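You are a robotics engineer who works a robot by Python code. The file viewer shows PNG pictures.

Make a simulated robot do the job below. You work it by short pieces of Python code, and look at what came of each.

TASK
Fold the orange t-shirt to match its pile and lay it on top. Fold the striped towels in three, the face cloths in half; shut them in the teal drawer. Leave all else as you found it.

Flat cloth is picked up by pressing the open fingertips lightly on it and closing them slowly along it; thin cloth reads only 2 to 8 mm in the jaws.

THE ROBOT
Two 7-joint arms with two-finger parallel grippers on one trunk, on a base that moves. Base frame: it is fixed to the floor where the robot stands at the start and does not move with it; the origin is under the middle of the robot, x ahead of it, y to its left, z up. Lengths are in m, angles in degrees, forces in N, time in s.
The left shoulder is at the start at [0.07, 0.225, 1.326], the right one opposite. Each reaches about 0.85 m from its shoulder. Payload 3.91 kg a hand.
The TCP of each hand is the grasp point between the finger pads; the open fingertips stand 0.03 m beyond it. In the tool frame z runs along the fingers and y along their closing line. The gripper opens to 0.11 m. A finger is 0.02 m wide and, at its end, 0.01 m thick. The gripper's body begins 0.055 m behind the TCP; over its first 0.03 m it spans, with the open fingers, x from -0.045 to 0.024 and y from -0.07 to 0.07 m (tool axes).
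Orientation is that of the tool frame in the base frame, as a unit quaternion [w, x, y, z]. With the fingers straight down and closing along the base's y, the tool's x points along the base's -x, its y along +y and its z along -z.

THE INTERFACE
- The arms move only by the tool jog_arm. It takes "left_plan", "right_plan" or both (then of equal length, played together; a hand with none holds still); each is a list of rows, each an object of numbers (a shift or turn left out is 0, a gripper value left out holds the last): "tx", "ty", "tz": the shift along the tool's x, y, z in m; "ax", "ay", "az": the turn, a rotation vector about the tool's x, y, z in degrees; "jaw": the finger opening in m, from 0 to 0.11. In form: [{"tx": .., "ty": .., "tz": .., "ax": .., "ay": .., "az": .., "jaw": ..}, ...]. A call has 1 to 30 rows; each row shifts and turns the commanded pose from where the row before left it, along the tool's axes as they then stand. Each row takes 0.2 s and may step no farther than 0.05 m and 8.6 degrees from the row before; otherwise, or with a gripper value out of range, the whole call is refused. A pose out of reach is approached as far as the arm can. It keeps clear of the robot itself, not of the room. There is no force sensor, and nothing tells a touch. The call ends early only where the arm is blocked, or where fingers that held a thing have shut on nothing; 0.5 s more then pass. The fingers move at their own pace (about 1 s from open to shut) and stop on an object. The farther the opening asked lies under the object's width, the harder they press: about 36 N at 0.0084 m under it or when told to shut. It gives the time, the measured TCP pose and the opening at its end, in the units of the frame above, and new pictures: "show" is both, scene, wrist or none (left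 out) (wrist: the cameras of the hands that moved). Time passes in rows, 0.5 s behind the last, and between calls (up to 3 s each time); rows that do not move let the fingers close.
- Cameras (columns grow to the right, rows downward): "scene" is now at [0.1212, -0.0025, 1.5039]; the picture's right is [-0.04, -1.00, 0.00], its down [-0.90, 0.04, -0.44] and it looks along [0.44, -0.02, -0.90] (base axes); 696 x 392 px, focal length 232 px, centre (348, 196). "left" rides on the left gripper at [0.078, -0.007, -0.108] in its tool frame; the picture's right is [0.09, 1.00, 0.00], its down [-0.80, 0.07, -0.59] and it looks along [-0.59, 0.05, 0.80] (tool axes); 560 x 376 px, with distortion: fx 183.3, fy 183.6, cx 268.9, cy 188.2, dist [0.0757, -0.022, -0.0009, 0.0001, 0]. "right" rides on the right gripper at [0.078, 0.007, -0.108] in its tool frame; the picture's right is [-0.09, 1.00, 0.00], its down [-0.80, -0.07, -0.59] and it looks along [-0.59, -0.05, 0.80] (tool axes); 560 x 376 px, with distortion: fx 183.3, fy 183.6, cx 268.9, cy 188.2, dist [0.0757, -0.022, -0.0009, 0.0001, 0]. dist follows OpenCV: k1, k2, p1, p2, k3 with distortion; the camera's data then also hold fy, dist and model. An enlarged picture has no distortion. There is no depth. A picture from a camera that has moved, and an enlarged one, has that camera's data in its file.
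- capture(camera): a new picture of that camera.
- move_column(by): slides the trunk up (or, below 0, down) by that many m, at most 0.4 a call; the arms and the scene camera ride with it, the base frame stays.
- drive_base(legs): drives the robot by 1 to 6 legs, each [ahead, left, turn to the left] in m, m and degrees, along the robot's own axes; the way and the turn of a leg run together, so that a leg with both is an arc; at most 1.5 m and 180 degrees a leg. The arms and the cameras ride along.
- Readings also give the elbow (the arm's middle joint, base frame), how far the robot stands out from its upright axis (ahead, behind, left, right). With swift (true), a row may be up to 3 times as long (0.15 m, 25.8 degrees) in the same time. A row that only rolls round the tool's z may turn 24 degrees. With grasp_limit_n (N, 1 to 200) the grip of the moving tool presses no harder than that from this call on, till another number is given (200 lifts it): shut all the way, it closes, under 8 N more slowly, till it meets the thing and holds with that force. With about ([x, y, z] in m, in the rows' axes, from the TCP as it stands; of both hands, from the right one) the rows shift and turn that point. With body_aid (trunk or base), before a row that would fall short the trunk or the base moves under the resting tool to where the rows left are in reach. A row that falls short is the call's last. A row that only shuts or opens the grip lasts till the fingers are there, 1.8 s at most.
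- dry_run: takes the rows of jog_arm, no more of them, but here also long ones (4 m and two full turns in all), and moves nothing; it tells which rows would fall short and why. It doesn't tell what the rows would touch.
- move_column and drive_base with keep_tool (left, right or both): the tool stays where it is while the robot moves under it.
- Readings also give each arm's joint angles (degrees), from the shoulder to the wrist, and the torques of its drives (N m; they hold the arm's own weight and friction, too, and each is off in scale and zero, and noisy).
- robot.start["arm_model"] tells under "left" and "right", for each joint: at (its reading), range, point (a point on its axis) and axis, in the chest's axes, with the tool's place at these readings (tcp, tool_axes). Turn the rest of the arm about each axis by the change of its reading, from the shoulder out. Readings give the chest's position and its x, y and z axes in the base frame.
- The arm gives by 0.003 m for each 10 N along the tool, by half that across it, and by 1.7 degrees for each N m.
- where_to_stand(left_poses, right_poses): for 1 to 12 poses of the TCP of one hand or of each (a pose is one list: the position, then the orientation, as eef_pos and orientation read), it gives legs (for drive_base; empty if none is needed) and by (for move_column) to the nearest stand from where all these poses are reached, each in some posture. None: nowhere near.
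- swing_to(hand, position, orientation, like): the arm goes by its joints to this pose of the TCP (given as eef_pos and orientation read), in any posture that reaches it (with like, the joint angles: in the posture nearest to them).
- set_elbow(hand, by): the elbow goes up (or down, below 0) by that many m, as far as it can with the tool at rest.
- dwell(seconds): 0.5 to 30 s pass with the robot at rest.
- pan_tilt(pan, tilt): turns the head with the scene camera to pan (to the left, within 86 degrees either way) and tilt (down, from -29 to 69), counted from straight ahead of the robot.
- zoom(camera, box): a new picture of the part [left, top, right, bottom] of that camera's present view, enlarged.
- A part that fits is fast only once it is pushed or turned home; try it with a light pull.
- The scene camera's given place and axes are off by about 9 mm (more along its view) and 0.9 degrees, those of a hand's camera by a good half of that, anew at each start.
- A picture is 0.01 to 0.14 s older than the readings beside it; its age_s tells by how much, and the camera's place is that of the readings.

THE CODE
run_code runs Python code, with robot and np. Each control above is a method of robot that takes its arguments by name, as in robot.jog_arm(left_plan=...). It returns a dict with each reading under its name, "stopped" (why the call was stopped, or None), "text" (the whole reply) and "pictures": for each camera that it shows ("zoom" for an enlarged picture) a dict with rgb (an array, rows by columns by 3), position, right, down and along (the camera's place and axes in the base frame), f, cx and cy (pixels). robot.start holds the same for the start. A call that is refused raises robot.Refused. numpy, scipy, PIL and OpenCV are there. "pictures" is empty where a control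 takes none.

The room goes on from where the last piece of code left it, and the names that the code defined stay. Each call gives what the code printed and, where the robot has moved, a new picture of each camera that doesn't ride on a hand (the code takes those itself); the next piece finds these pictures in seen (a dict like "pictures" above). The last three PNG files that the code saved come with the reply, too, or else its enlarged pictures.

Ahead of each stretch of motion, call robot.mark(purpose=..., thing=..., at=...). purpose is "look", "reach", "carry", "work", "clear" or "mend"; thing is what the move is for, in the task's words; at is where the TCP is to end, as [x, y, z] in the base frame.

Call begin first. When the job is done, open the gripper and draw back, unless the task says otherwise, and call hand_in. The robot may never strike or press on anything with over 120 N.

Request:
begin()

```text
The code runs in /workdir/runs/start0.
time_s: 0.0
left_eef_pos: [0.4092, 0.1723, 0.8431]
left_orientation: [0.0, -0.002, 1.0, 0.0]
left_gripper_width: 0.1099
left_joint angles: [-7.4, 1.6, -9.8, 102.1, 3.7, -94.4, 6.4]
left_joint torques: [7.08, -0.83, -0.06, 9.08, 0.03, 0.04, 0.13]
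left_elbow: [0.051, 0.23, 1.025]
right_eef_pos: [0.3606, -0.1026, 0.8679]
right_orientation: [-0.001, 0.0, 1.0, 0.001]
right_gripper_width: 0.1099
right_joint angles: [-11.4, 5.4, -23.4, 110.6, 3.0, -98.0, 21.0]
right_joint torques: [5.75, -1.96, 0.16, 7.94, -0.02, -0.04, -0.07]
right_elbow: [0.029, -0.245, 1.028]
trunk travel left (down, up): [-0.821, 0.119]
robot x, y, heading: [-0.0022, 0.001, 0.3]
stands out: [0.45, 0.26, 0.28, 0.31]
chest position: [0.003, 0.0002, 1.3253]
chest axes: [[1.0, 0.0, -0.0023], [0.0, 1.0, -0.0001], [0.0023, 0.0001, 1.0]]
head pan, tilt: [-2.3, 63.8]
at 0 s; pictures: scene
```

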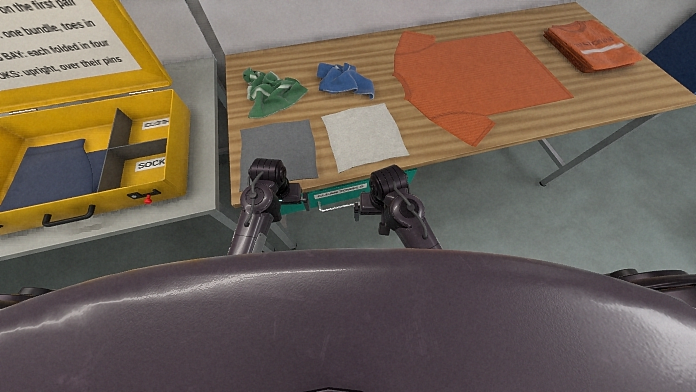

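```python
import pprint
s=robot.start
print(s.keys())
for k,v in s.items():
    if k not in('pictures',): print(k, v if k!='text' else '')
p=s['pictures']['scene']
print({k:v for k,v in p.items() if k!='rgb'})
from PIL import Image
def save(pic,name,scale=1):
    im=Image.fromarray(pic['rgb'])
    if scale!=1: im=im.resize((int(im.width*scale),int(im.height*scale)),Image.LANCZOS)
    im.save(name)
z1=robot.zoom(camera='scene',box=[220,40,430,220])['pictures']['zoom'];save(z1,'z1.png')
z2=robot.zoom(camera='scene',box=[380,10,600,160])['pictures']['zoom'];save(z2,'z2.png')
z3=robot.zoom(camera='scene',box=[530,5,660,85])['pictures']['zoom'];save(z3,'z3.png')
print({k:v for k,v in z1.items() if k!='rgb'},z1['rgb'].shape)
```

```text
dict_keys(['stopped', 'text', 'time_s', 'left_eef_pos', 'left_orientation', 'left_gripper_width', 'left_joint angles', 'left_joint torques', 'left_elbow', 'right_eef_pos', 'right_orientation', 'right_gripper_width', 'right_joint angles', 'right_joint torques', 'right_elbow', 'trunk travel left (down, up)', 'robot x, y, heading', 'stands out', 'chest position', 'chest axes', 'head pan, tilt', 'pictures', 'arm_model'])
stopped None
text 
time_s 0.0
left_eef_pos [0.4092, 0.1723, 0.8431]
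left_orientation [0.0, -0.002, 1.0, 0.0]
left_gripper_width 0.1099
left_joint angles [-7.4, 1.6, -9.8, 102.1, 3.7, -94.4, 6.4]
left_joint torques [7.08, -0.83, -0.06, 9.08, 0.03, 0.04, 0.13]
left_elbow [0.051, 0.23, 1.025]
right_eef_pos [0.3606, -0.1026, 0.8679]
right_orientation [-0.001, 0.0, 1.0, 0.001]
right_gripper_width 0.1099
right_joint angles [-11.4, 5.4, -23.4, 110.6, 3.0, -98.0, 21.0]
right_joint torques [5.75, -1.96, 0.16, 7.94, -0.02, -0.04, -0.07]
right_elbow [0.029, -0.245, 1.028]
trunk travel left (down, up) [-0.821, 0.119]
robot x, y, heading [-0.0022, 0.001, 0.3]
stands out [0.45, 0.26, 0.28, 0.31]
chest position [0.003, 0.0002, 1.3253]
chest axes [[1.0, 0.0, -0.0023], [0.0, 1.0, -0.0001], [0.0023, 0.0001, 1.0]]
head pan, tilt [-2.3, 63.8]
arm_model {'left': {'at': [-7.38, 1.58, -9.83, 102.11, 3.7, -94.42, 6.43], 'range': [[-66.0, 170.0], [-23.0, 147.0], [-147.0, 147.0], [2.0, 144.0], [-84.0, 84.0], [-115.0, 115.0], [-172.0, 172.0]], 'point': [[0.067, 0.1548, 0.0004], [0.067, 0.2248, 0.0004], [0.0556, 0.2273, -0.0889], [0.0487, 0.2297, -0.2997], [0.3301, 0.1803, -0.2963], [0.4044, 0.1722, -0.2901], [0.4046, 0.1721, -0.3451]], 'axis': [[0.0, -1.0, -0.0001], [0.992, 0.0, -0.1261], [0.1261, -0.0277, 0.9916], [-0.1729, -0.9849, -0.0056], [-0.0816, 0.0087, 0.9966], [-0.1092, -0.994, -0.0003], [-0.0051, 0.0003, 1.0]], 'slides': [False, False, False, False, False, False, False], 'tcp': [0.4053, 0.1721, -0.4801], 'tool_axes': [[-1.0, -0.0028, -0.0051], [-0.0028, 1.0, -0.0003], [0.0051, -0.0003, -1.0]]}, 'right': {'at': [-11.42, 5.41, -23.37, 110.65, 3.0, -97.97, 20.99], 'range': [[-66.0, 170.0], [-23.0, 147.0], [-147.0, 147.0], [2.0, 144.0], [-84.0, 84.0], [-115.0, 115.0], [-172.0, 172.0]], 'point': [[0.067, -0.1552, 0.0003], [0.067, -0.2252, 0.0003], [0.0494, -0.2337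, -0.0876], [0.0263, -0.2455, -0.2969], [0.2867, -0.1297, -0.2763], [0.356, -0.1032, -0.2657], [0.3562, -0.1031, -0.3207]], 'axis': [[0.0, -1.0, -0.0001], [-0.9806, 0.0, 0.1958], [-0.1949, -0.0942, -0.9763], [0.4059, -0.9139, 0.0071], [0.1324, 0.0511, -0.9899], [0.358, -0.9337, -0.0003], [0.003, 0.0015, -1.0]], 'slides': [False, False, False, False, False, False, False], 'tcp': [0.3566, -0.1029, -0.4557], 'tool_axes': [[-1.0, 0.0002, -0.003], [0.0002, 1.0, 0.0015], [0.003, 0.0015, -1.0]]}}
{'position': array([ 0.1212, -0.0025,  1.5039]), 'right': array([-3.940e-02, -9.992e-01,  2.000e-04]), 'down': array([-0.8976,  0.0353, -0.4393]), 'along': array([ 0.439 , -0.0175, -0.8983]), 'f': 231.7, 'cx': 348.0, 'cy': 196.0, 'age_s': 0.092}
{'position': array([ 0.1212, -0.0025,  1.5039]), 'right': array([-3.940e-02, -9.992e-01,  2.000e-04]), 'down': array([-0.8976,  0.0353, -0.4393]), 'along': array([ 0.439 , -0.0175, -0.8983]), 'f': 504.6, 'cx': 398.1, 'cy': 339.7, 'age_s': 0.092} (392, 696, 3)
at 0 s; pictures: z1.png, z2.png, z3.png
```

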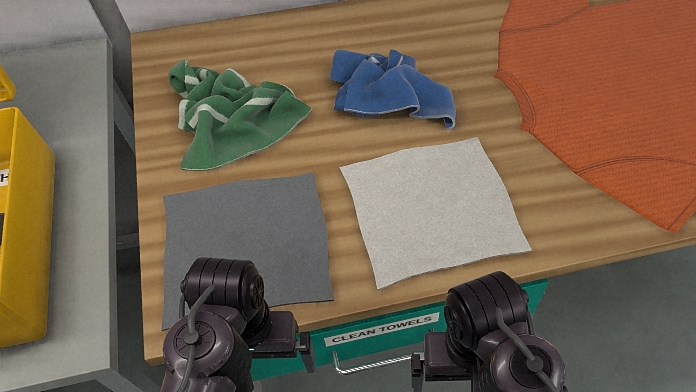

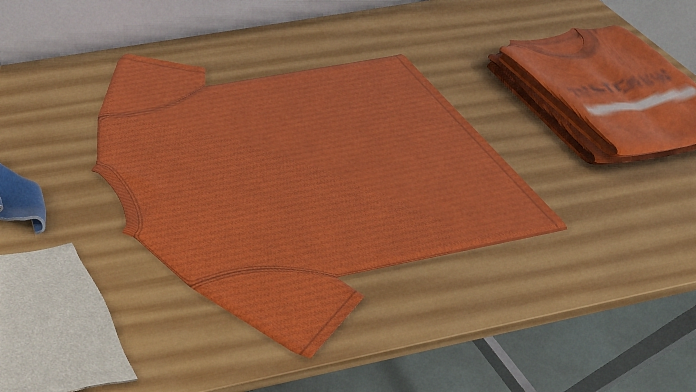

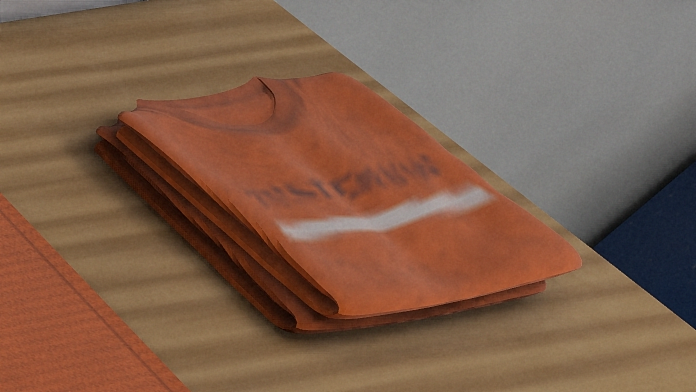

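```python
z1=robot.zoom(camera='scene',box=[232,60,318,122])['pictures']['zoom'];save(z1,'z1.png',1.5)
z2=robot.zoom(camera='scene',box=[305,55,385,105])['pictures']['zoom'];save(z2,'z2.png',1.5)
z3=robot.zoom(camera='scene',box=[270,150,430,240])['pictures']['zoom'];save(z3,'z3.png',1.5)
```

```text
at 0 s; pictures: z1.png, z2.png, z3.png
```

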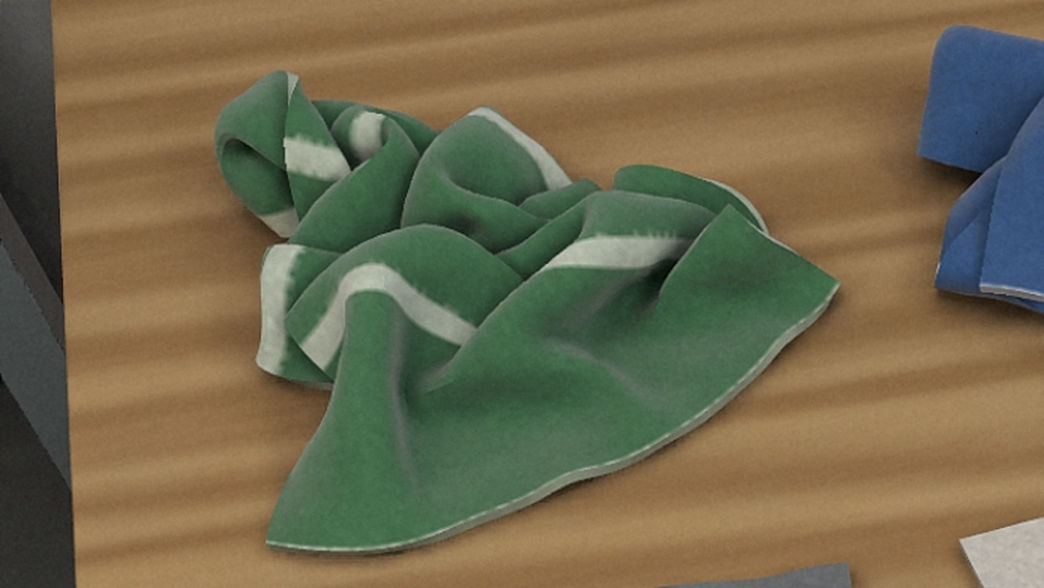

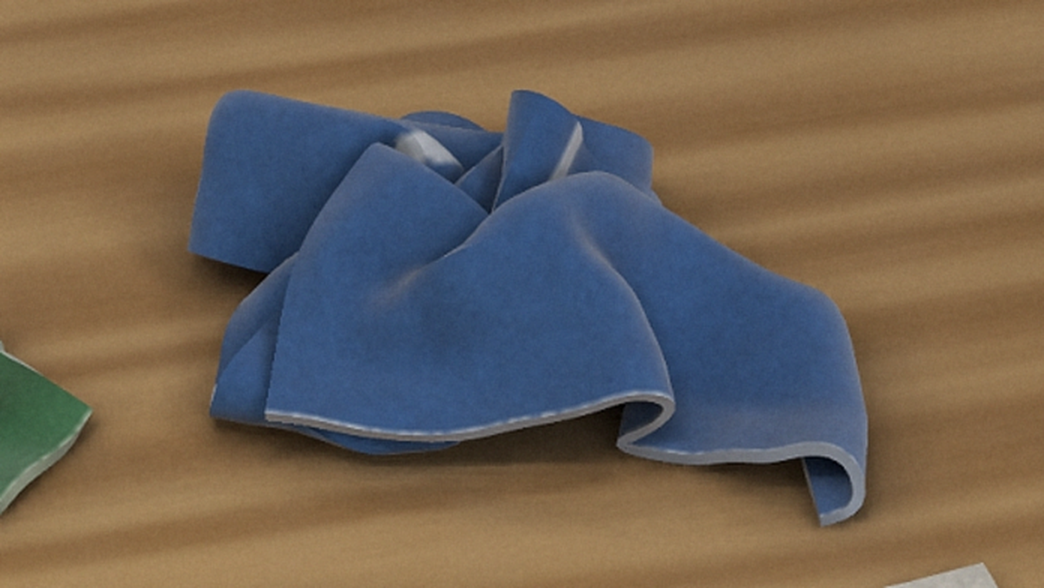

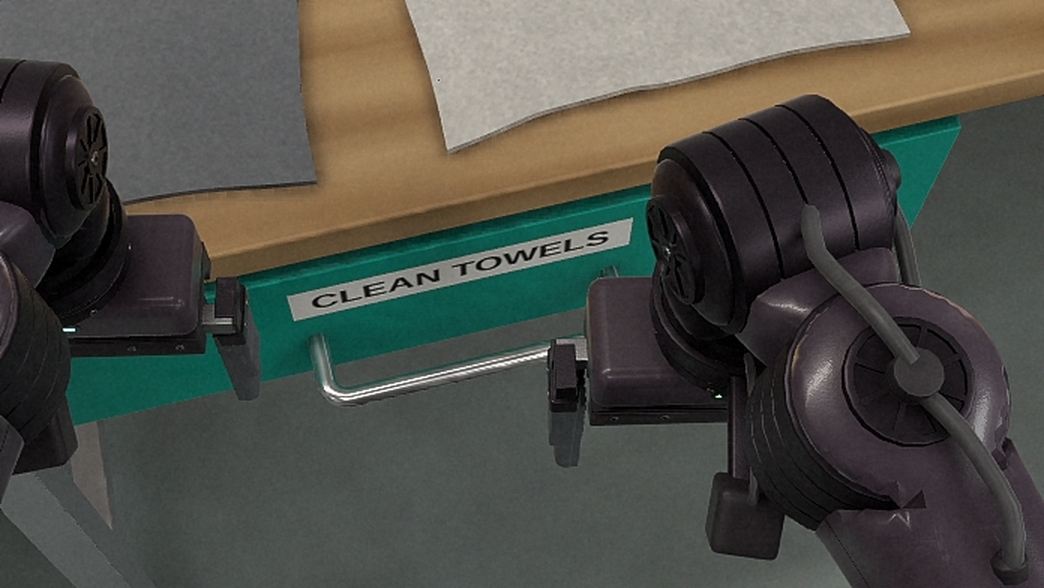

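```python
L0=robot.capture(camera='left')['pictures']['left'];R0=robot.capture(camera='right')['pictures']['right']
S0=robot.capture(camera='scene')['pictures']['scene']
save(L0,'l.png',2);save(R0,'r.png',2);save(S0,'s.png',2)
for p in (L0,R0): print({k:v for k,v in p.items() if k!='rgb'})
```

```text
{'position': array([0.3307, 0.1648, 0.952 ]), 'right': array([-9.060e-02,  9.959e-01,  5.000e-04]), 'down': array([0.8   , 0.0725, 0.5955]), 'along': array([ 0.593 ,  0.0543, -0.8033]), 'f': 183.3, 'cx': 268.9, 'cy': 188.2, 'fy': 183.6, 'dist': array([ 0.0757, -0.022 , -0.0009,  0.0001,  0.    ]), 'model': 'radial', 'age_s': 0.095}
{'position': array([ 0.2832, -0.0959,  0.9766]), 'right': array([0.0885, 0.9961, 0.0024]), 'down': array([ 0.8013, -0.0726,  0.5937]), 'along': array([ 0.5916, -0.0506, -0.8046]), 'f': 183.3, 'cx': 268.9, 'cy': 188.2, 'fy': 183.6, 'dist': array([ 0.0757, -0.022 , -0.0009,  0.0001,  0.    ]), 'model': 'radial', 'age_s': 0.091}
at 0 s; pictures: l.png, r.png, s.png
```

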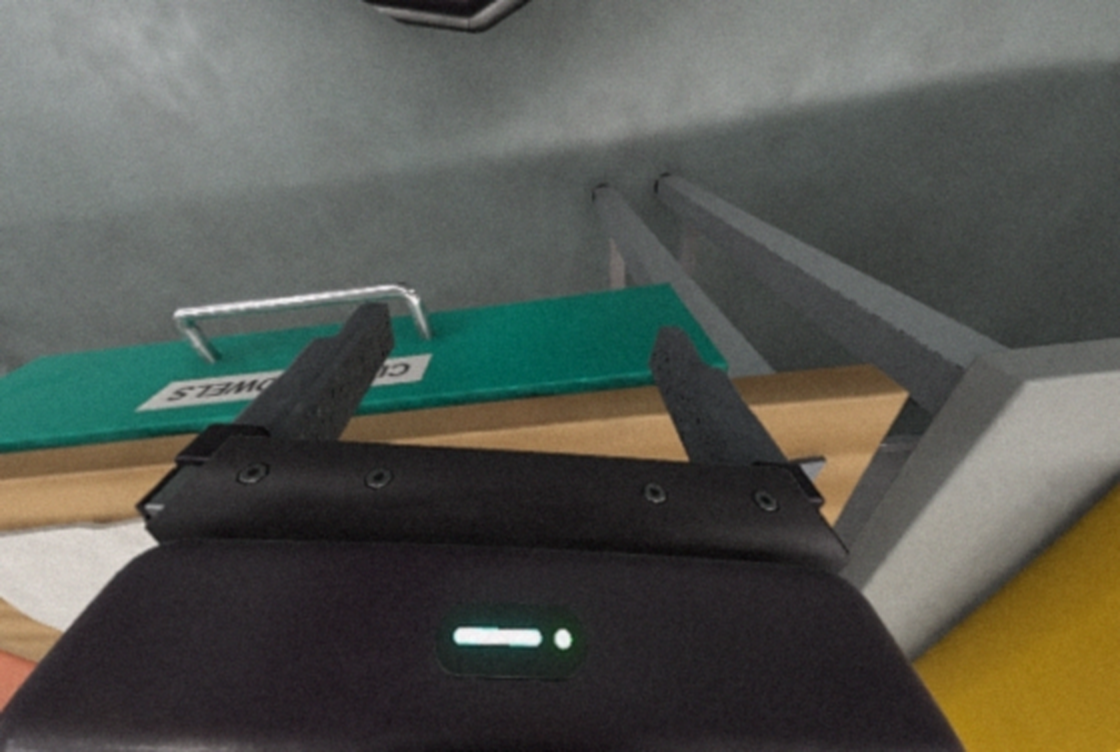

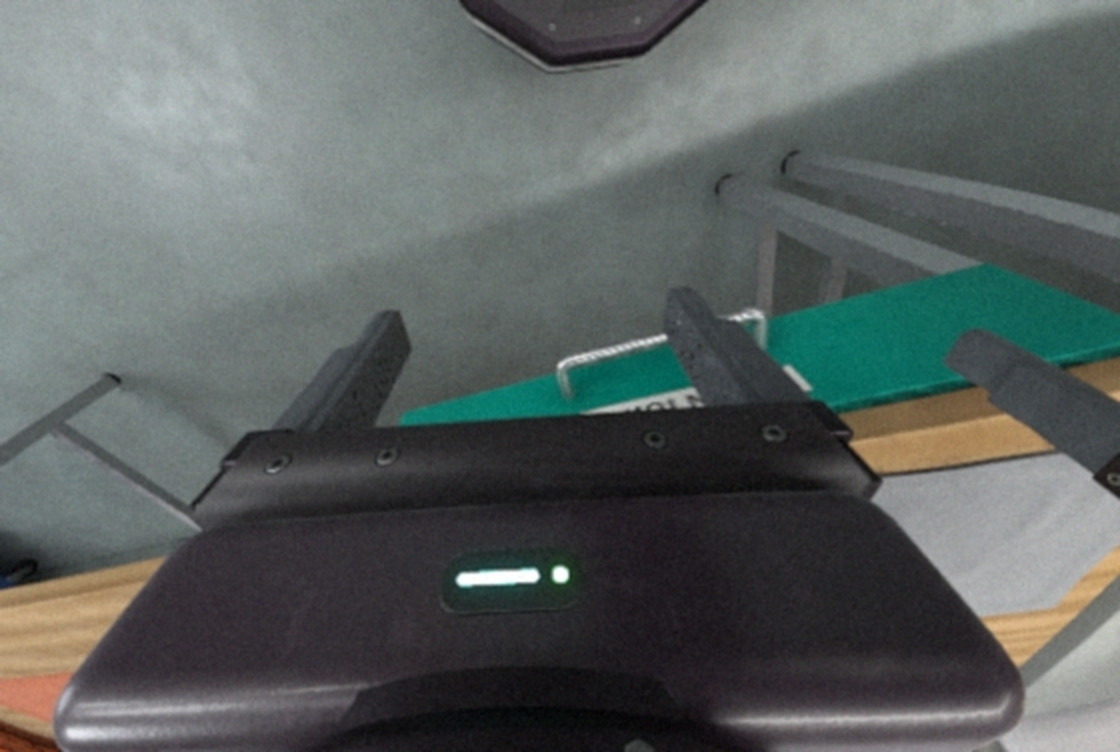

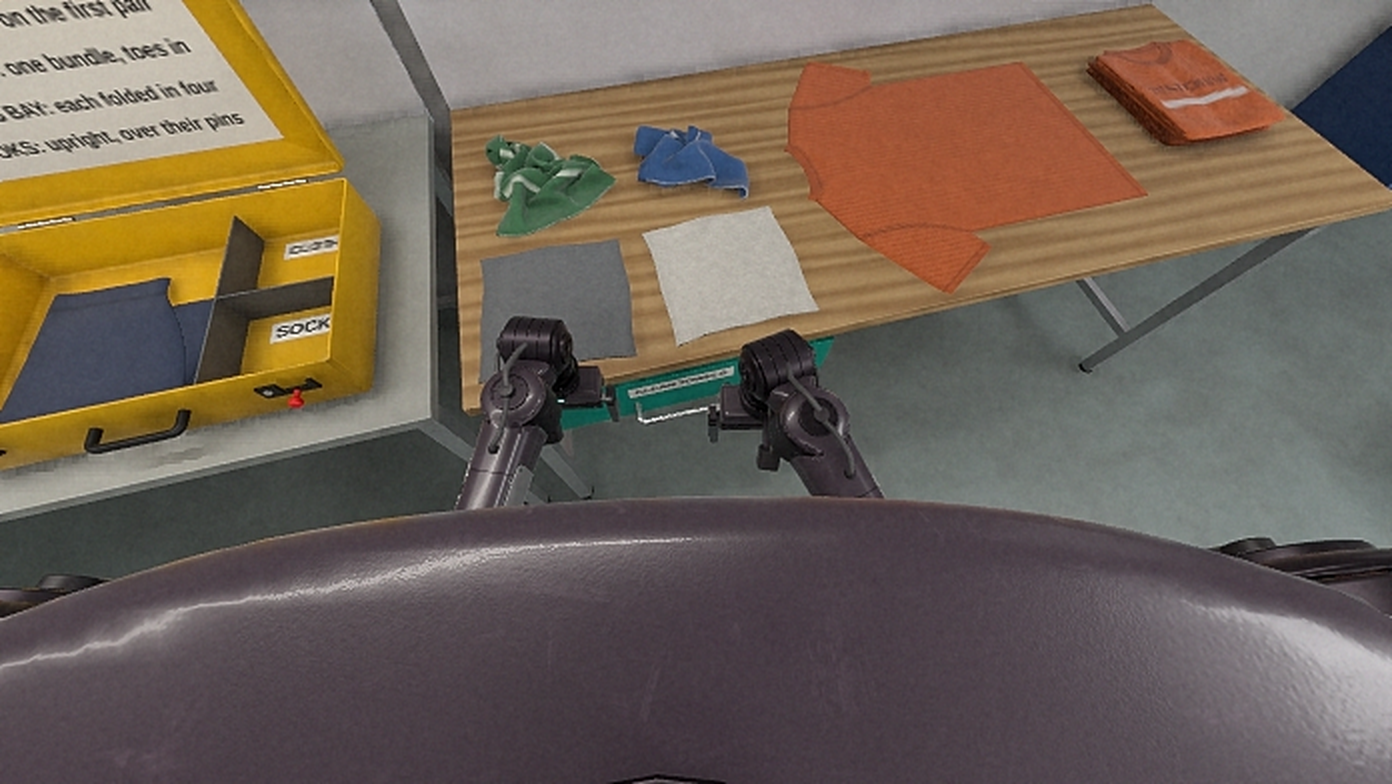

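```python
import cv2
from PIL import ImageDraw
from scipy.spatial.transform import Rotation as Rot
np.set_printoptions(precision=4,suppress=True)
def ray(p,u,v):
    if 'dist' in p and p.get('dist') is not None:
        K=np.array([[p['f'],0,p['cx']],[0,p.get('fy',p['f']),p['cy']],[0,0,1]])
        x,y=cv2.undistortPoints(np.array([[[u,v]]],float),K,np.array(p['dist'],float))[0,0]
    else:
        x=(u-p['cx'])/p['f'];y=(v-p['cy'])/p['f']
    d=x*np.array(p['right'])+y*np.array(p['down'])+np.array(p['along'])
    return np.array(p['position'],float),d/np.linalg.norm(d)
def onz(p,u,v,z):
    o,d=ray(p,u,v);return o+d*(z-o[2])/d[2]
def proj(p,X):
    X=np.atleast_2d(X)-np.array(p['position'])
    c=np.stack([X@np.array(p['right']),X@np.array(p['down']),X@np.array(p['along'])],1)
    x=c[:,0]/c[:,2];y=c[:,1]/c[:,2]
    if 'dist' in p and p.get('dist') is not None:
        k1,k2,p1,p2,k3=p['dist'];r2=x*x+y*y;g=1+k1*r2+k2*r2*r2+k3*r2**3
        x,y=x*g+2*p1*x*y+p2*(r2+2*x*x),y*g+p1*(r2+2*y*y)+2*p2*x*y
    return np.stack([x*p['f']+p['cx'],y*p.get('fy',p['f'])+p['cy']],1)
def tri(*obs):
    A=np.zeros((3,3));b=np.zeros(3);rs=[]
    for p,u,v in obs:
        o,d=ray(p,u,v);M=np.eye(3)-np.outer(d,d);A+=M;b+=M@o;rs.append((o,M))
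    X=np.linalg.solve(A,b)
    return X,[round(float(np.linalg.norm(M@(X-o))),4) for o,M in rs]
def zoom(cam,box): return robot.zoom(camera=cam,box=[int(b) for b in box])['pictures']['zoom']
print('table corner',tri((S0,464/2,411/2),(L0,908/2,391/2)))
print('handle L base',tri((S0,638/2,405/2),(L0,428/2,338/2),(R0,763/2,345/2)))
print('handle L corner',tri((S0,642/2,420/2),(L0,412/2,291/2),(R0,760/2,314/2)))
print('handle R corner',tri((L0,180/2,315/2),(R0,561/2,365/2)))
print('label tl',tri((S0,628/2,390/2),(L0,423/2,380/2),(R0,811/2,388/2)))
print('label bl',tri((S0,630/2,398/2),(L0,432/2,354/2),(R0,793/2,366/2)))
print('label tr',tri((S0,734/2,366/2),(L0,135/2,411/2)))
print('label br',tri((S0,733/2,375/2),(L0,171/2,382/2)))
print('drawer bl',tri((R0,987/2,263/2),(L0,669/2,284/2)))
print('leg',tri((S0,1084/2,370/2),(R0,115/2,380/2)),onz(S0,1084/2,370/2,0),onz(R0,115/2,380/2,0))
```

```text
table corner (array([0.4458, 0.3748, 0.7907]), [0.0036, 0.0036])
handle L base (array([0.489 , 0.0924, 0.69  ]), [0.0061, 0.0044, 0.0095])
handle L corner (array([0.4558, 0.0832, 0.6874]), [0.009, 0.0031, 0.0074])
handle R corner (array([ 0.4873, -0.091 ,  0.6895]), [0.0036, 0.0036])
label tl (array([0.4929, 0.103 , 0.7458]), [0.0076, 0.0039, 0.0072])
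label bl (array([0.4895, 0.1029, 0.719 ]), [0.0075, 0.0035, 0.0066])
label tr (array([ 0.5332, -0.0902,  0.7565]), [0.0036, 0.0036])
label br (array([ 0.5314, -0.0902,  0.7257]), [0.0031, 0.0031])
drawer bl (array([0.4468, 0.2925, 0.639 ]), [0.0031, 0.0031])
leg (array([ 0.8784, -1.4435,  0.0267]), [0.0016, 0.0016]) [ 0.8903 -1.4696  0.    ] [ 0.8969 -1.4815  0.    ]
at 0 s; pictures: none, as the robot has not moved
```

```python
def topdown(pics,z,xr,yr,res=0.002,name='t.png',grid=0.1,frame=None,marks=None):
    # picture: up = +x, left = +y ; frame=(origin xy, angle rad) optional
    xs=np.arange(xr[1],xr[0],-res);ys=np.arange(yr[1],yr[0],-res)
    Xg,Yg=np.meshgrid(xs,ys,indexing='ij')
    P=np.stack([Xg.ravel(),Yg.ravel()],1)
    if frame is not None:
        c,s_=np.cos(frame[1]),np.sin(frame[1]);P=P@np.array([[c,s_],[-s_,c]])+frame[0]
    P=np.c_[P,np.full(len(P),z)]
    out=np.zeros(Xg.shape+(3,),np.uint8)
    if isinstance(pics,dict): pics=[pics]
    for p in pics:
        uv=proj(p,P).astype(np.float32);h,w=p['rgb'].shape[:2]
        fr=((P-p['position'])@p['along']>0.01)
        ok=(fr&(uv[:,0]>=0)&(uv[:,0]<w-1)&(uv[:,1]>=0)&(uv[:,1]<h-1)).reshape(Xg.shape)
        im=cv2.remap(np.ascontiguousarray(p['rgb']),uv[:,0].reshape(Xg.shape)-0.5,uv[:,1].reshape(Xg.shape)-0.5,cv2.INTER_CUBIC)
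        out[ok]=im[ok]
    raw=out.copy()
    im=Image.fromarray(out);d=ImageDraw.Draw(im,'RGBA')
    if grid:
        for x in np.arange(np.ceil(xr[0]/grid)*grid,xr[1],grid):
            r=(xr[1]-x)/res;d.line([(0,r),(im.width,r)],fill=(255,255,255,70));d.text((2,r),'%.2f'%x,fill=(255,255,0,255))
        for y in np.arange(np.ceil(yr[0]/grid)*grid,yr[1],grid):
            c=(yr[1]-y)/res;d.line([(c,0),(c,im.height)],fill=(255,255,255,70));d.text((c+2,2),'%.2f'%y,fill=(255,255,0,255))
    for m in (marks or []):
        r=(xr[1]-m[0])/res;c=(yr[1]-m[1])/res;d.ellipse([c-3,r-3,c+3,r+3],outline=(255,0,255,255))
    if name: im.save(name)
    return raw
def tiles(boxes): return [zoom('scene',b) for b in boxes]
T0=tiles([[220,0,460,135],[220,100,460,235],[440,0,696,144]])
topdown([S0]+T0,0.79,(0.3,1.7),(-1.7,0.6),res=0.0016);
for nm,uv in dict(FL=(464,411),BL=(453,110),BR=(1151,4),FRedge=(1389,205),FR2=(1385,183),Fmid=(900,315)).items(): print(nm,onz(S0,uv[0]/2,uv[1]/2,0.79))
```

```text
FL [0.4499 0.3747 0.79  ]
BL [1.2591 0.5461 0.79  ]
BR [ 1.6719 -1.3867  0.79  ]
FRedge [ 0.8565 -1.5141  0.79  ]
FR2 [ 0.9222 -1.552   0.79  ]
Fmid [ 0.615  -0.4032  0.79  ]
at 0 s; pictures: t.png
```

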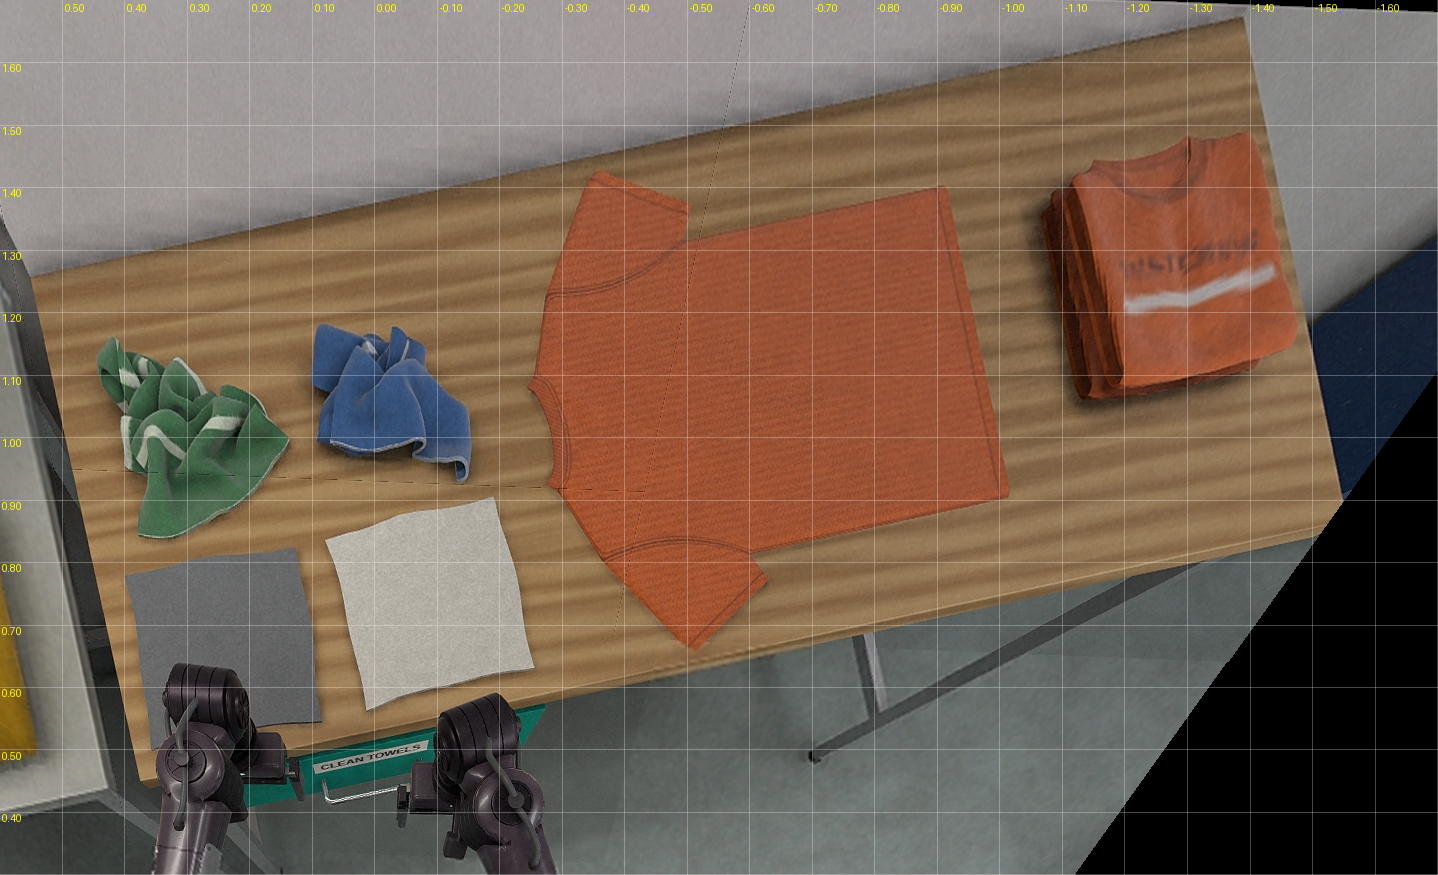

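```python
TA=np.radians(12.1);TO=np.array([0.45,0.375]);ZT=0.79
def RT(): return np.array([[np.cos(TA),-np.sin(TA),0],[np.sin(TA),np.cos(TA),0],[0,0,1]])
def t2b(P): return np.asarray(P,float)@RT().T+np.r_[TO,0]
def b2t(P): return (np.asarray(P,float)-np.r_[TO,0])@RT()
topdown([S0]+T0,ZT,(-0.15,0.9),(-2.05,0.1),res=0.0015,frame=(TO,TA));
a=zoom('right',[190,0,400,90]);b=zoom('left',[140,0,350,90])
Image.fromarray(np.vstack([a['rgb'],b['rgb']])).save('base.png')
print(a['rgb'].shape)
z=zoom('scene',[538,30,602,78]);save(z,'pile.png',1.5)
print(b2t([0,0,0]))
```

```text
(375, 560, 3)
[-0.5186 -0.2723  0.    ]
at 0 s; pictures: t.png, base.png, pile.png
```

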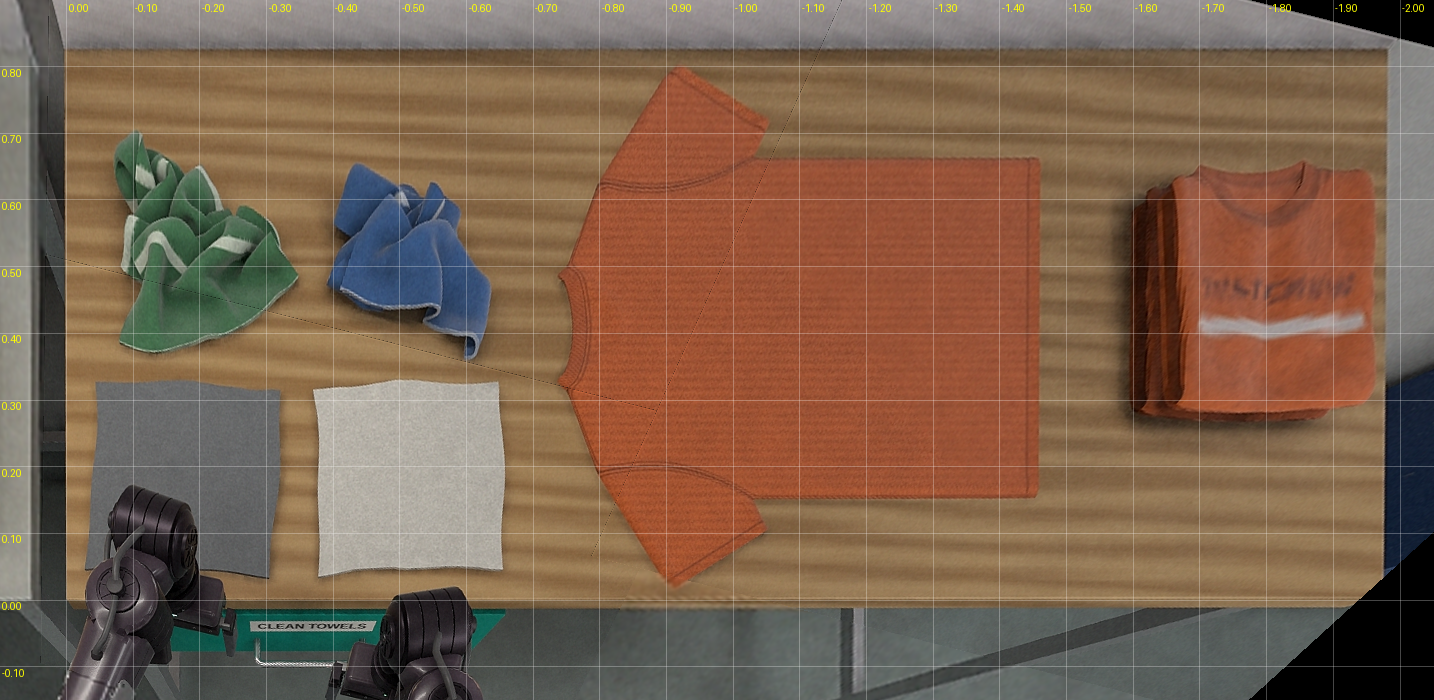

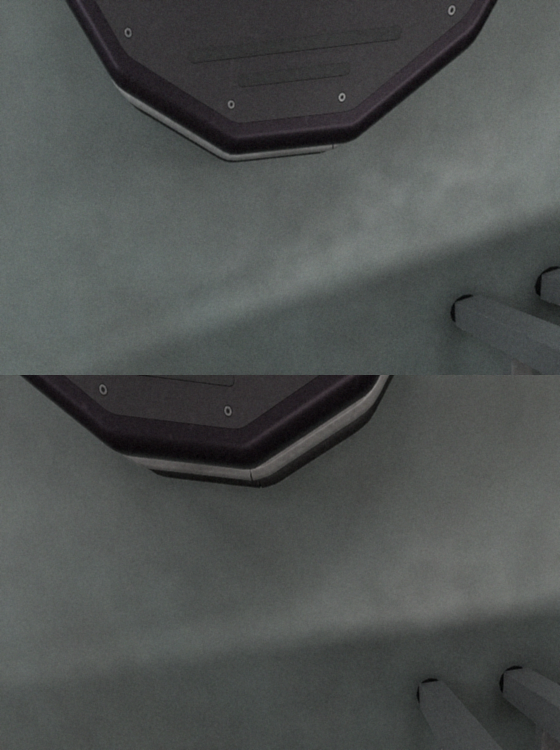

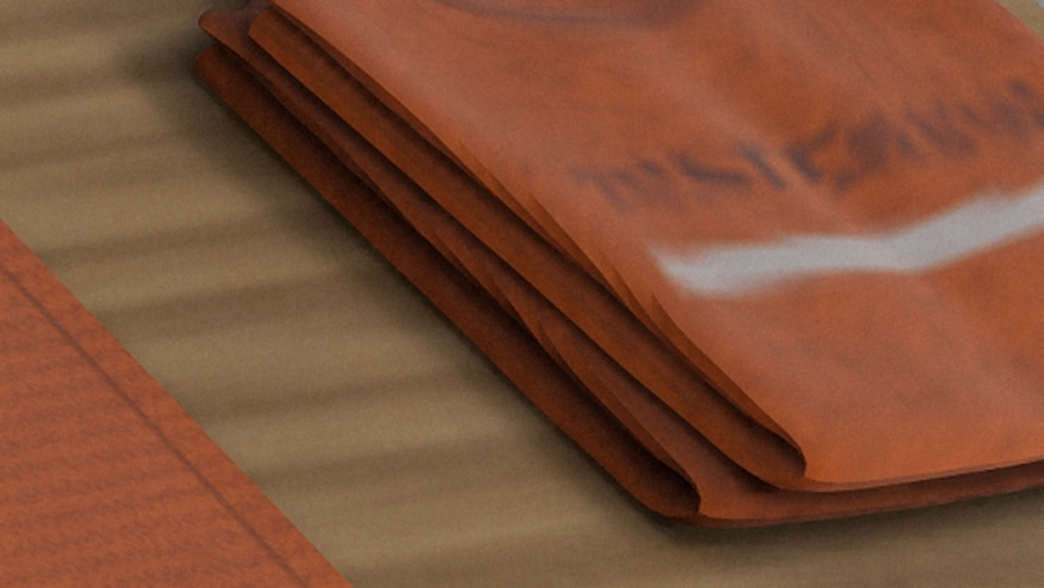

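```python
from scipy.spatial.transform import Slerp
from scipy.optimize import least_squares
ST=dict(robot.start)
LOG=[]
def upd(r):
    for k,v in r.items():
        if k not in('pictures',): ST[k]=v
    if r.get('stopped'): print('STOPPED:',r['stopped'])
    return r
def q2R(q): return Rot.from_quat([q[1],q[2],q[3],q[0]]).as_matrix()
def R2q(R): x,y,z,w=Rot.from_matrix(R).as_quat();return [w,x,y,z]
def Rz(a): return Rot.from_euler('z',a,degrees=True).as_matrix()
def Ry(a): return Rot.from_euler('y',a,degrees=True).as_matrix()
def Rx(a): return Rot.from_euler('x',a,degrees=True).as_matrix()
DOWN=np.diag([-1.,1,-1])
def ori(yaw=0,tilt=0,roll=0):
    # table frame; tilt>0: fingers point along the hand's "forward" (away from camera side); roll>0: fingers point to hand's left
    return Rz(yaw)@Ry(-tilt)@Rx(roll)@DOWN
def meas(h): return b2t(ST[h+'_eef_pos']),RT().T@q2R(ST[h+'_orientation'])
def tip(h):
    p,R=meas(h);return p+0.03*R[:,2]
def base_t():
    x,y,a=ST['robot x, y, heading'];p=b2t([x,y,0]);return p[0],p[1],a-np.degrees(TA)
def angles(R):
    e=Rot.from_matrix(R@DOWN.T).as_euler('ZYX',degrees=True);return np.array([e[0],-e[1],e[2]])
def status():
    for h in('left','right'):
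        p,R=meas(h);print(h[0],'tip',tip(h),'ypr',angles(R).round(1),'jaw',ST[h+'_gripper_width'],'q',ST[h+'_joint angles'],'tau',ST[h+'_joint torques'])
    print('base',np.round(base_t(),3),'chest z',ST['chest position'][2],'t',ST['time_s'])
CMD={}
def resync(hs=('left','right')):
    for h in hs: CMD[h]=meas(h)
resync()
def rows_from(start,poses):
    p,R=start;rows=[]
    for (pn,Rn,j) in poses:
        t=R.T@(pn-p);a=Rot.from_matrix(R.T@Rn).as_rotvec(degrees=True)
        r=dict(tx=t[0],ty=t[1],tz=t[2],ax=a[0],ay=a[1],az=a[2])
        if j is not None: r['jaw']=float(np.clip(j,0,0.11))
        rows.append({k:float(v) for k,v in r.items()});p,R=pn,Rn
    return rows
def W(tp,R=None,jaw=None,**k):
    # waypoint given by fingertip position
    if R is None: R=ori(**k)
    return (np.asarray(tp,float)-0.03*R[:,2],R,jaw)
def interp(a,b,n,ja=None,ease=False):
    out=[];sl=Slerp([0,1],Rot.from_matrix([a[1],b[1]]))
    ta=a[0]+0.03*a[1][:,2];tb=b[0]+0.03*b[1][:,2]
    for i in range(1,n+1):
        s=i/n
        if ease: s=0.5*s+0.5*(3*s*s-2*s**3)
        R=sl(s).as_matrix();j=b[2]
        if j is not None and ja is not None: j=ja+(j-ja)*s
        out.append((ta+(tb-ta)*s-0.03*R[:,2],R,j))
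    return out
def nsteps(a,b,v=0.04,w=7.5):
    ang=Rot.from_matrix(a[1].T@b[1]).magnitude()*180/np.pi
    return max(1,int(np.ceil(max(np.linalg.norm(b[0]-a[0])/v,ang/w))))
def play(P,show=None,dry=False,**kw):
    # P: dict hand-> list of poses (equal length)
    n=len(next(iter(P.values())));r=None
    for i in range(0,n,30):
        args={h+'_plan':rows_from(CMD[h],P[h][i:i+30]) for h in P}
        if dry:
            print(robot.dry_run(**args)['text']);return
        if show and i+30>=n: args['show']=show
        r=upd(robot.jog_arm(**args,**kw))
        for h in P: CMD[h]=P[h][min(i+30,n)-1][:2]
        if r.get('stopped') or 'short' in r['text']:
            print(r['text']);resync(P.keys());break
    return r
def path(left=None,right=None,v=0.04,w=7.5,n=None):
    Ws={h:x for h,x in(('left',left),('right',right)) if x is not None}
    Ws={h:(x if isinstance(x,list) else [x]) for h,x in Ws.items()}
    cur={h:CMD[h] for h in Ws};P={h:[] for h in Ws}
    m=len(next(iter(Ws.values())))
    for k in range(m):
        vv=v[k] if isinstance(v,(list,tuple)) else v
        nn=n or max(nsteps(cur[h],Ws[h][k],vv,w) for h in Ws)
        for h in Ws: P[h]+=interp(cur[h],Ws[h][k],nn);cur[h]=Ws[h][k]
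    return P
def move(left=None,right=None,v=0.04,w=7.5,n=None,**kw): return play(path(left,right,v,w,n),**kw)
def mark(purpose,thing,at): robot.mark(purpose=purpose,thing=thing,at=[float(x) for x in t2b(at)])
def leg_to(X,Y,A):
    x,y,a=base_t();d=Rz(-a)[:2,:2]@np.array([X-x,Y-y]);th=np.radians(A-a)
    if abs(th)>1e-4:
        V=np.array([[np.sin(th),-(1-np.cos(th))],[1-np.cos(th),np.sin(th)]])/th;d=np.linalg.solve(V,d)
    return [float(d[0]),float(d[1]),float(A-a)]
def drive(X,Y,A,**kw):
    r=upd(robot.drive_base(legs=[leg_to(X,Y,A)],**kw));resync();print('base',np.round(base_t(),3));return r
AM=robot.start['arm_model']
def fk(h,q,full=False):
    m=AM[h];R=np.eye(3);t=np.zeros(3);pts=[];axs=[]
    for i in range(7):
        a=np.array(m['axis'][i]);a/=np.linalg.norm(a);c=np.array(m['point'][i])
        pts.append(R@c+t);axs.append(R@a)
        Ri=Rot.from_rotvec(a*np.radians(q[i]-m['at'][i])).as_matrix()
        t=t+R@(c-Ri@c);R=R@Ri
    p=R@np.array(m['tcp'])+t;Rt=R@np.array(m['tool_axes']).T
    return (p,Rt,np.array(pts),np.array(axs)) if full else (p,Rt)
def ik(h,pose,base,cz,q0=None):
    Rb=Rz(base[2]);o=np.array([base[0],base[1],cz])+Rb@np.array([0.005,0,0])
    p=Rb.T@(pose[0]-o);R=Rb.T@pose[1]
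    lo,hi=np.array(AM[h]['range']).T;q0=np.array(q0 if q0 is not None else AM[h]['at'])
    q0=np.clip(q0,lo+2.1,hi-2.1)
    def f(q):
        a,B=fk(h,q);return np.r_[(a-p)*100,Rot.from_matrix(R.T@B).as_rotvec()*30,(q-q0)*0.0008]
    s=least_squares(f,q0,bounds=(lo+2,hi-2));a,B,pts,_=fk(h,s.x,True)
    return s.x.round(0),round(float(np.linalg.norm(a-p)),4),round(float(np.degrees(Rot.from_matrix(R.T@B).magnitude())),1),(Rb@pts[3]+o).round(3)
status()
for h in('left','right'):
    _,_,pts,_=fk(h,AM[h]['at'],True);print(np.linalg.norm(pts[3]-pts[1]),np.linalg.norm(pts[5]-pts[3]))
B=(-0.33,-1.19,0)
for h,P_ in(('left',[(0.05,-0.94,.79,0),(-0.14,-0.94,.9,20),(0.03,-0.94,1.03,0),(0.28,-0.94,.8,-20)]),('right',[(0.17,-1.44,.79,0),(-0.04,-1.44,.86,20),(0.15,-1.44,.8,-30)])):
    for x in P_: print(h,x,ik(h,W(x[:3],tilt=x[3]),B,1.325))
```

```text
l tip [-0.0824 -0.1896  0.8131] ypr [-11.9  -0.    0. ] jaw 0.1099 q [-7.4, 1.6, -9.8, 102.1, 3.7, -94.4, 6.4] tau [7.08, -0.83, -0.06, 9.08, 0.03, 0.04, 0.13]
r tip [-0.1876 -0.4482  0.8379] ypr [-12.1  -0.1   0.1] jaw 0.1099 q [-11.4, 5.4, -23.4, 110.6, 3.0, -98.0, 21.0] tau [5.75, -1.96, 0.16, 7.94, -0.02, -0.04, -0.07]
base [ -0.521  -0.271 -11.8  ] chest z 1.3253 t 0.0
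0.3006973727853305 0.3604454188916818
0.30065997405707334 0.3604508565671609
left (0.05, -0.94, 0.79, 0) (array([-14.,  -1.,   5., 104.,  -1., -90.,  -4.]), 0.0, 0.0, array([-0.309, -0.97 ,  1.029]))
left (-0.14, -0.94, 0.9, 20) (array([  51.,   84., -145.,  142.,   42.,  -50.,   61.]), 0.0297, 1.9, array([-0.234, -0.668,  1.286]))
left (0.03, -0.94, 1.03, 0) (array([ -17.,   -1.,    5.,  139.,    0., -113.,   -5.]), 0.0421, 9.1, array([-0.323, -0.971,  1.032]))
left (0.28, -0.94, 0.8, -20) (array([ 58.,   2.,   0.,   7.,   0., -83.,  -2.]), 0.0218, 2.6, array([ 0.008, -0.954,  1.186]))
right (0.17, -1.44, 0.79, 0) (array([  9.,   1.,   4.,  80.,  -7., -90.,   2.]), 0.0, 0.0, array([-0.189, -1.421,  1.033]))
right (-0.04, -1.44, 0.86, 20) (array([-48.,  -3.,  11., 134., -23., -65.,  13.]), 0.0, 0.0, array([-0.467, -1.401,  1.109]))
right (0.15, -1.44, 0.8, -30) (array([  30.,    2.,    2.,   49.,   -3., -109.,   -0.]), 0.0, 0.0, array([-0.09 , -1.426,  1.076]))
at 0 s; pictures: none, as the robot has not moved
```

```python
def Wb(tp,**k):
    R=RT().T@ori(**k);return (b2t(tp)-0.03*R[:,2],R,None)
for z,tl in((0.80,0),(0.72,-30),(0.80,-40)):
    ps=[Wb((0.30,-0.03,z),tilt=tl)]+[Wb((x,-0.03,z),tilt=tl) for x in np.arange(0.28,0.03,-0.02)]
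    r=robot.dry_run(right_plan=rows_from(CMD['right'],ps));print(z,tl,r['text'],'\n')
```

```text
0.8 0 right hand would fall short: row 14 (row 14: the arm would meet the robot's body; short by 0.005 m and 0.0 degrees; no clear posture reaches the last pose from here; it does with the base 0.0 m ahead and 0.1 to the left; it does with the tool turned by [-11.0, 11.0, 0.0] degrees about the base axes; with body_aid the robot looks for a place from which the rows are in reach) 

0.72 -30 right hand would fall short: row 1, 2, 3, 4 (row 1: the arm would meet the robot's body; short by 0.028 m and 6.0 degrees; another posture of the arm reaches the last pose; with body_aid the robot looks for a place from which the rows are in reach) 

0.8 -40 right hand would fall short: row 1, 2, 3, 4, 5, 6, 7, 8, 9, 10, 11, 12, 13, 14 (row 1: the arm would meet the robot's body; short by 0.065 m and 27.0 degrees; another posture of the arm reaches the last pose; with body_aid the robot looks for a place from which the rows are in reach)
at 0 s; pictures: scene
```

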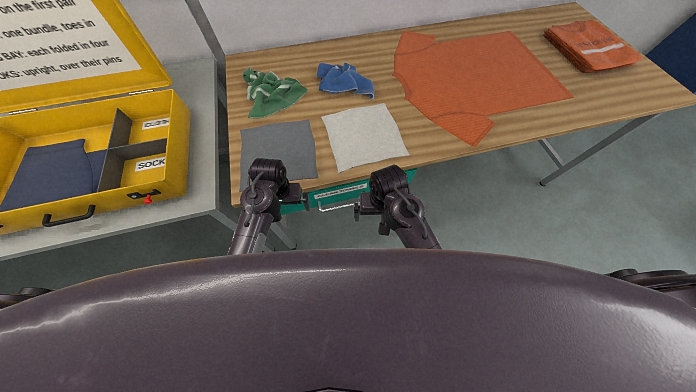

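```python
for z,tl,y in((0.62,0,0.0),(0.70,0,0.0),(0.76,0,0.0),(0.86,0,0.0),(0.92,0,0)):
    xs=np.arange(0.28,-0.13,-0.02)
    ps=[Wb((0.30,y-0.05,z),tilt=tl)]+[Wb((x,y,z),tilt=tl) for x in xs]
    r=robot.dry_run(right_plan=rows_from(CMD['right'],ps));t=r['text']
    import re
    m=re.search(r'\(row (\d+): ([^;]*)',t);print(z,(round(xs[int(m.group(1))-2],2),m.group(2)) if m else t)
print(r.keys())
```

```text
0.62 (np.float64(0.04), "the arm would meet the robot's body")
0.7 (np.float64(0.04), "the arm would meet the robot's body")
0.76 (np.float64(0.04), "the arm would meet the robot's body")
0.86 (np.float64(0.04), "the arm would meet the robot's body")
0.92 (np.float64(0.2), "the arm would meet the robot's body")
dict_keys(['stopped', 'text', 'right hand would fall short', 'pictures'])
at 0 s; pictures: scene
```

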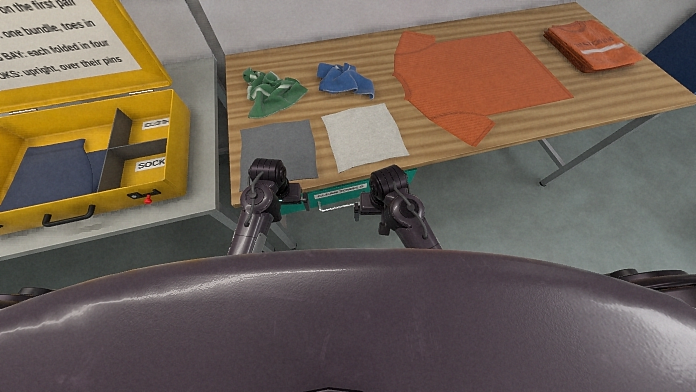

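```python
mark('reach','orange t-shirt',(-0.08,-0.93,0.92))
move(left=Wb((0.34,0.26,0.89))[:2]+(0.05,),right=Wb((0.36,-0.25,0.89))[:2]+(0.05,),v=0.035)
status()
drive(-0.42,-1.18,0)
r=upd(robot.pan_tilt(pan=0,tilt=58))
S1=r['pictures']['scene'];status()
print({k:v for k,v in S1.items() if k!='rgb'})
T1=tiles([[150,20,390,180],[330,20,570,180],[150,130,390,290],[330,130,570,290]])
topdown([S1]+T1,ZT,(-0.15,0.9),(-2.05,0.1),res=0.0015,frame=(TO,TA));
```

```text
time_s: 3.5
left_eef_pos: [0.3848, 0.2021, 0.869]
left_orientation: [0.001, -0.001, 1.0, 0.001]
left_gripper_width: 0.0505
left_joint angles: [-10.3, -7.4, 8.0, 109.1, -38.0, -99.6, 28.5]
left_joint torques: [6.1, -1.24, -1.14, 8.59, -0.01, 0.0, 0.13]
left_elbow: [0.036, 0.189, 1.029]
left hand out of reach, approached as far as the arm can: row 2 (row 2: the arm would meet the robot's body; short by 0.009 m and 0.0 degrees)
right_eef_pos: [0.3602, -0.1619, 0.8888]
right_orientation: [-0.002, 0.0, 1.0, -0.001]
right_gripper_width: 0.0498
right_joint angles: [-15.2, -6.2, -1.0, 115.6, -31.5, -102.2, 30.2]
right_joint torques: [5.34, -1.42, -0.82, 7.58, 0.01, -0.05, -0.08]
right_elbow: [0.011, -0.192, 1.032]
left joints allow a turn about the tool's z of: [0.0, -210.0]
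right joints allow a turn about the tool's z of: [200.0, 0.0]
trunk travel left (down, up): [-0.821, 0.119]
robot x, y, heading: [-0.0022, 0.001, 0.3]
stands out: [0.43, 0.26, 0.29, 0.28]
chest position: [0.0028, 0.0001, 1.3251]
chest axes: [[1.0, 0.0, -0.0021], [0.0, 1.0, -0.0001], [0.0021, 0.0001, 1.0]]
head pan, tilt: [-2.3, 63.8]
l tip [-0.0999 -0.1553  0.839 ] ypr [-12.    0.1   0.1] jaw 0.0505 q [-10.3, -7.4, 8.0, 109.1, -38.0, -99.6, 28.5] tau [6.1, -1.24, -1.14, 8.59, -0.01, 0.0, 0.13]
r tip [-0.2005 -0.5062  0.8588] ypr [-12.1  -0.2  -0.1] jaw 0.0498 q [-15.2, -6.2, -1.0, 115.6, -31.5, -102.2, 30.2] tau [5.34, -1.42, -0.82, 7.58, 0.01, -0.05, -0.08]
base [ -0.521  -0.271 -11.8  ] chest z 1.3251 t 3.5
base [-0.421 -1.18   0.1  ]
l tip [-0.0367 -0.9816  0.8394] ypr [-0.1  0.   0.1] jaw 0.0505 q [-10.2, -7.4, 7.9, 109.1, -37.9, -99.7, 28.5] tau [6.41, -0.85, -1.32, 8.19, 0.02, 0.02, 0.18]
r tip [-0.063  -1.3453  0.8588] ypr [-0.1 -0.2 -0.1] jaw 0.0498 q [-15.2, -6.2, -1.0, 115.6, -31.5, -102.2, 30.2] tau [5.28, -1.73, -0.89, 7.61, 0.02, -0.06, -0.06]
base [-0.421 -1.18   0.1  ] chest z 1.3251 t 9.7
{'position': array([ 0.4107, -0.8425,  1.511 ]), 'right': array([ 0.2077, -0.9782,  0.0001]), 'down': array([-0.8304, -0.1764, -0.5285]), 'along': array([ 0.517 ,  0.1097, -0.8489]), 'f': 231.7, 'cx': 348.0, 'cy': 196.0, 'age_s': 0.116}
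at 10 s; pictures: scene, t.png
```

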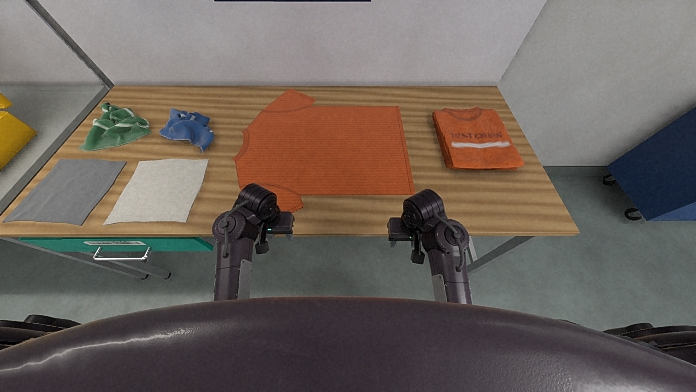

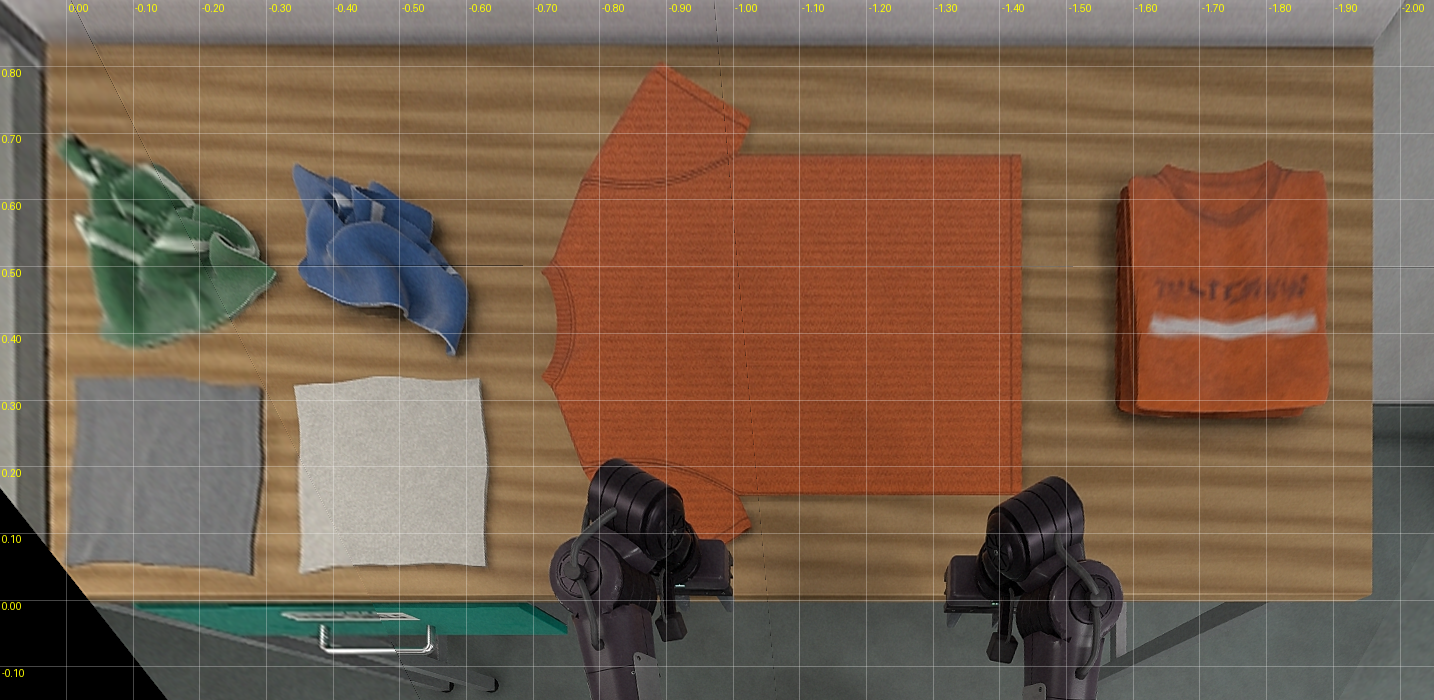

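```python
class Short(Exception): pass
def play(P,show=None,dry=False,check=True,**kw):
    n=len(next(iter(P.values())));r=None
    for i in range(0,n,30):
        args={h+'_plan':rows_from(CMD[h],P[h][i:i+30]) for h in P}
        if dry or check:
            t=robot.dry_run(**args)['text']
            if dry: print(n,'rows:',t);return
            if 'fall short' in t and 'would fall short' in t and not kw.get('swift') : raise Short('not run (chunk %d): '%i+t)
        if show and i+30>=n: args['show']=show
        r=upd(robot.jog_arm(**args,**kw))
        for h in P: CMD[h]=P[h][min(i+30,n)-1][:2]
        if r.get('stopped') or 'short' in r['text']:
            print(r['text']);resync(P.keys());raise Short('fell short')
    return r
def cap(c): return robot.capture(camera=c)['pictures'][c]
L1=cap('left');R1=cap('right');save(L1,'l.png',2);save(R1,'r.png',2)
z=zoom('scene',[250,190,450,270]);Z1=z;save(z,'z.png',2)
print(robot.dry_run(left_plan=[dict(tz=-0.01)])['text'])
```

```text
left hand would fall short: row 1 (row 1: the arm would meet the robot's body; short by 0.01 m and 0.0 degrees; another posture of the arm reaches the last pose; with body_aid the robot looks for a place from which the rows are in reach)
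at 10 s; pictures: scene, l.png, r.png, z.png
```

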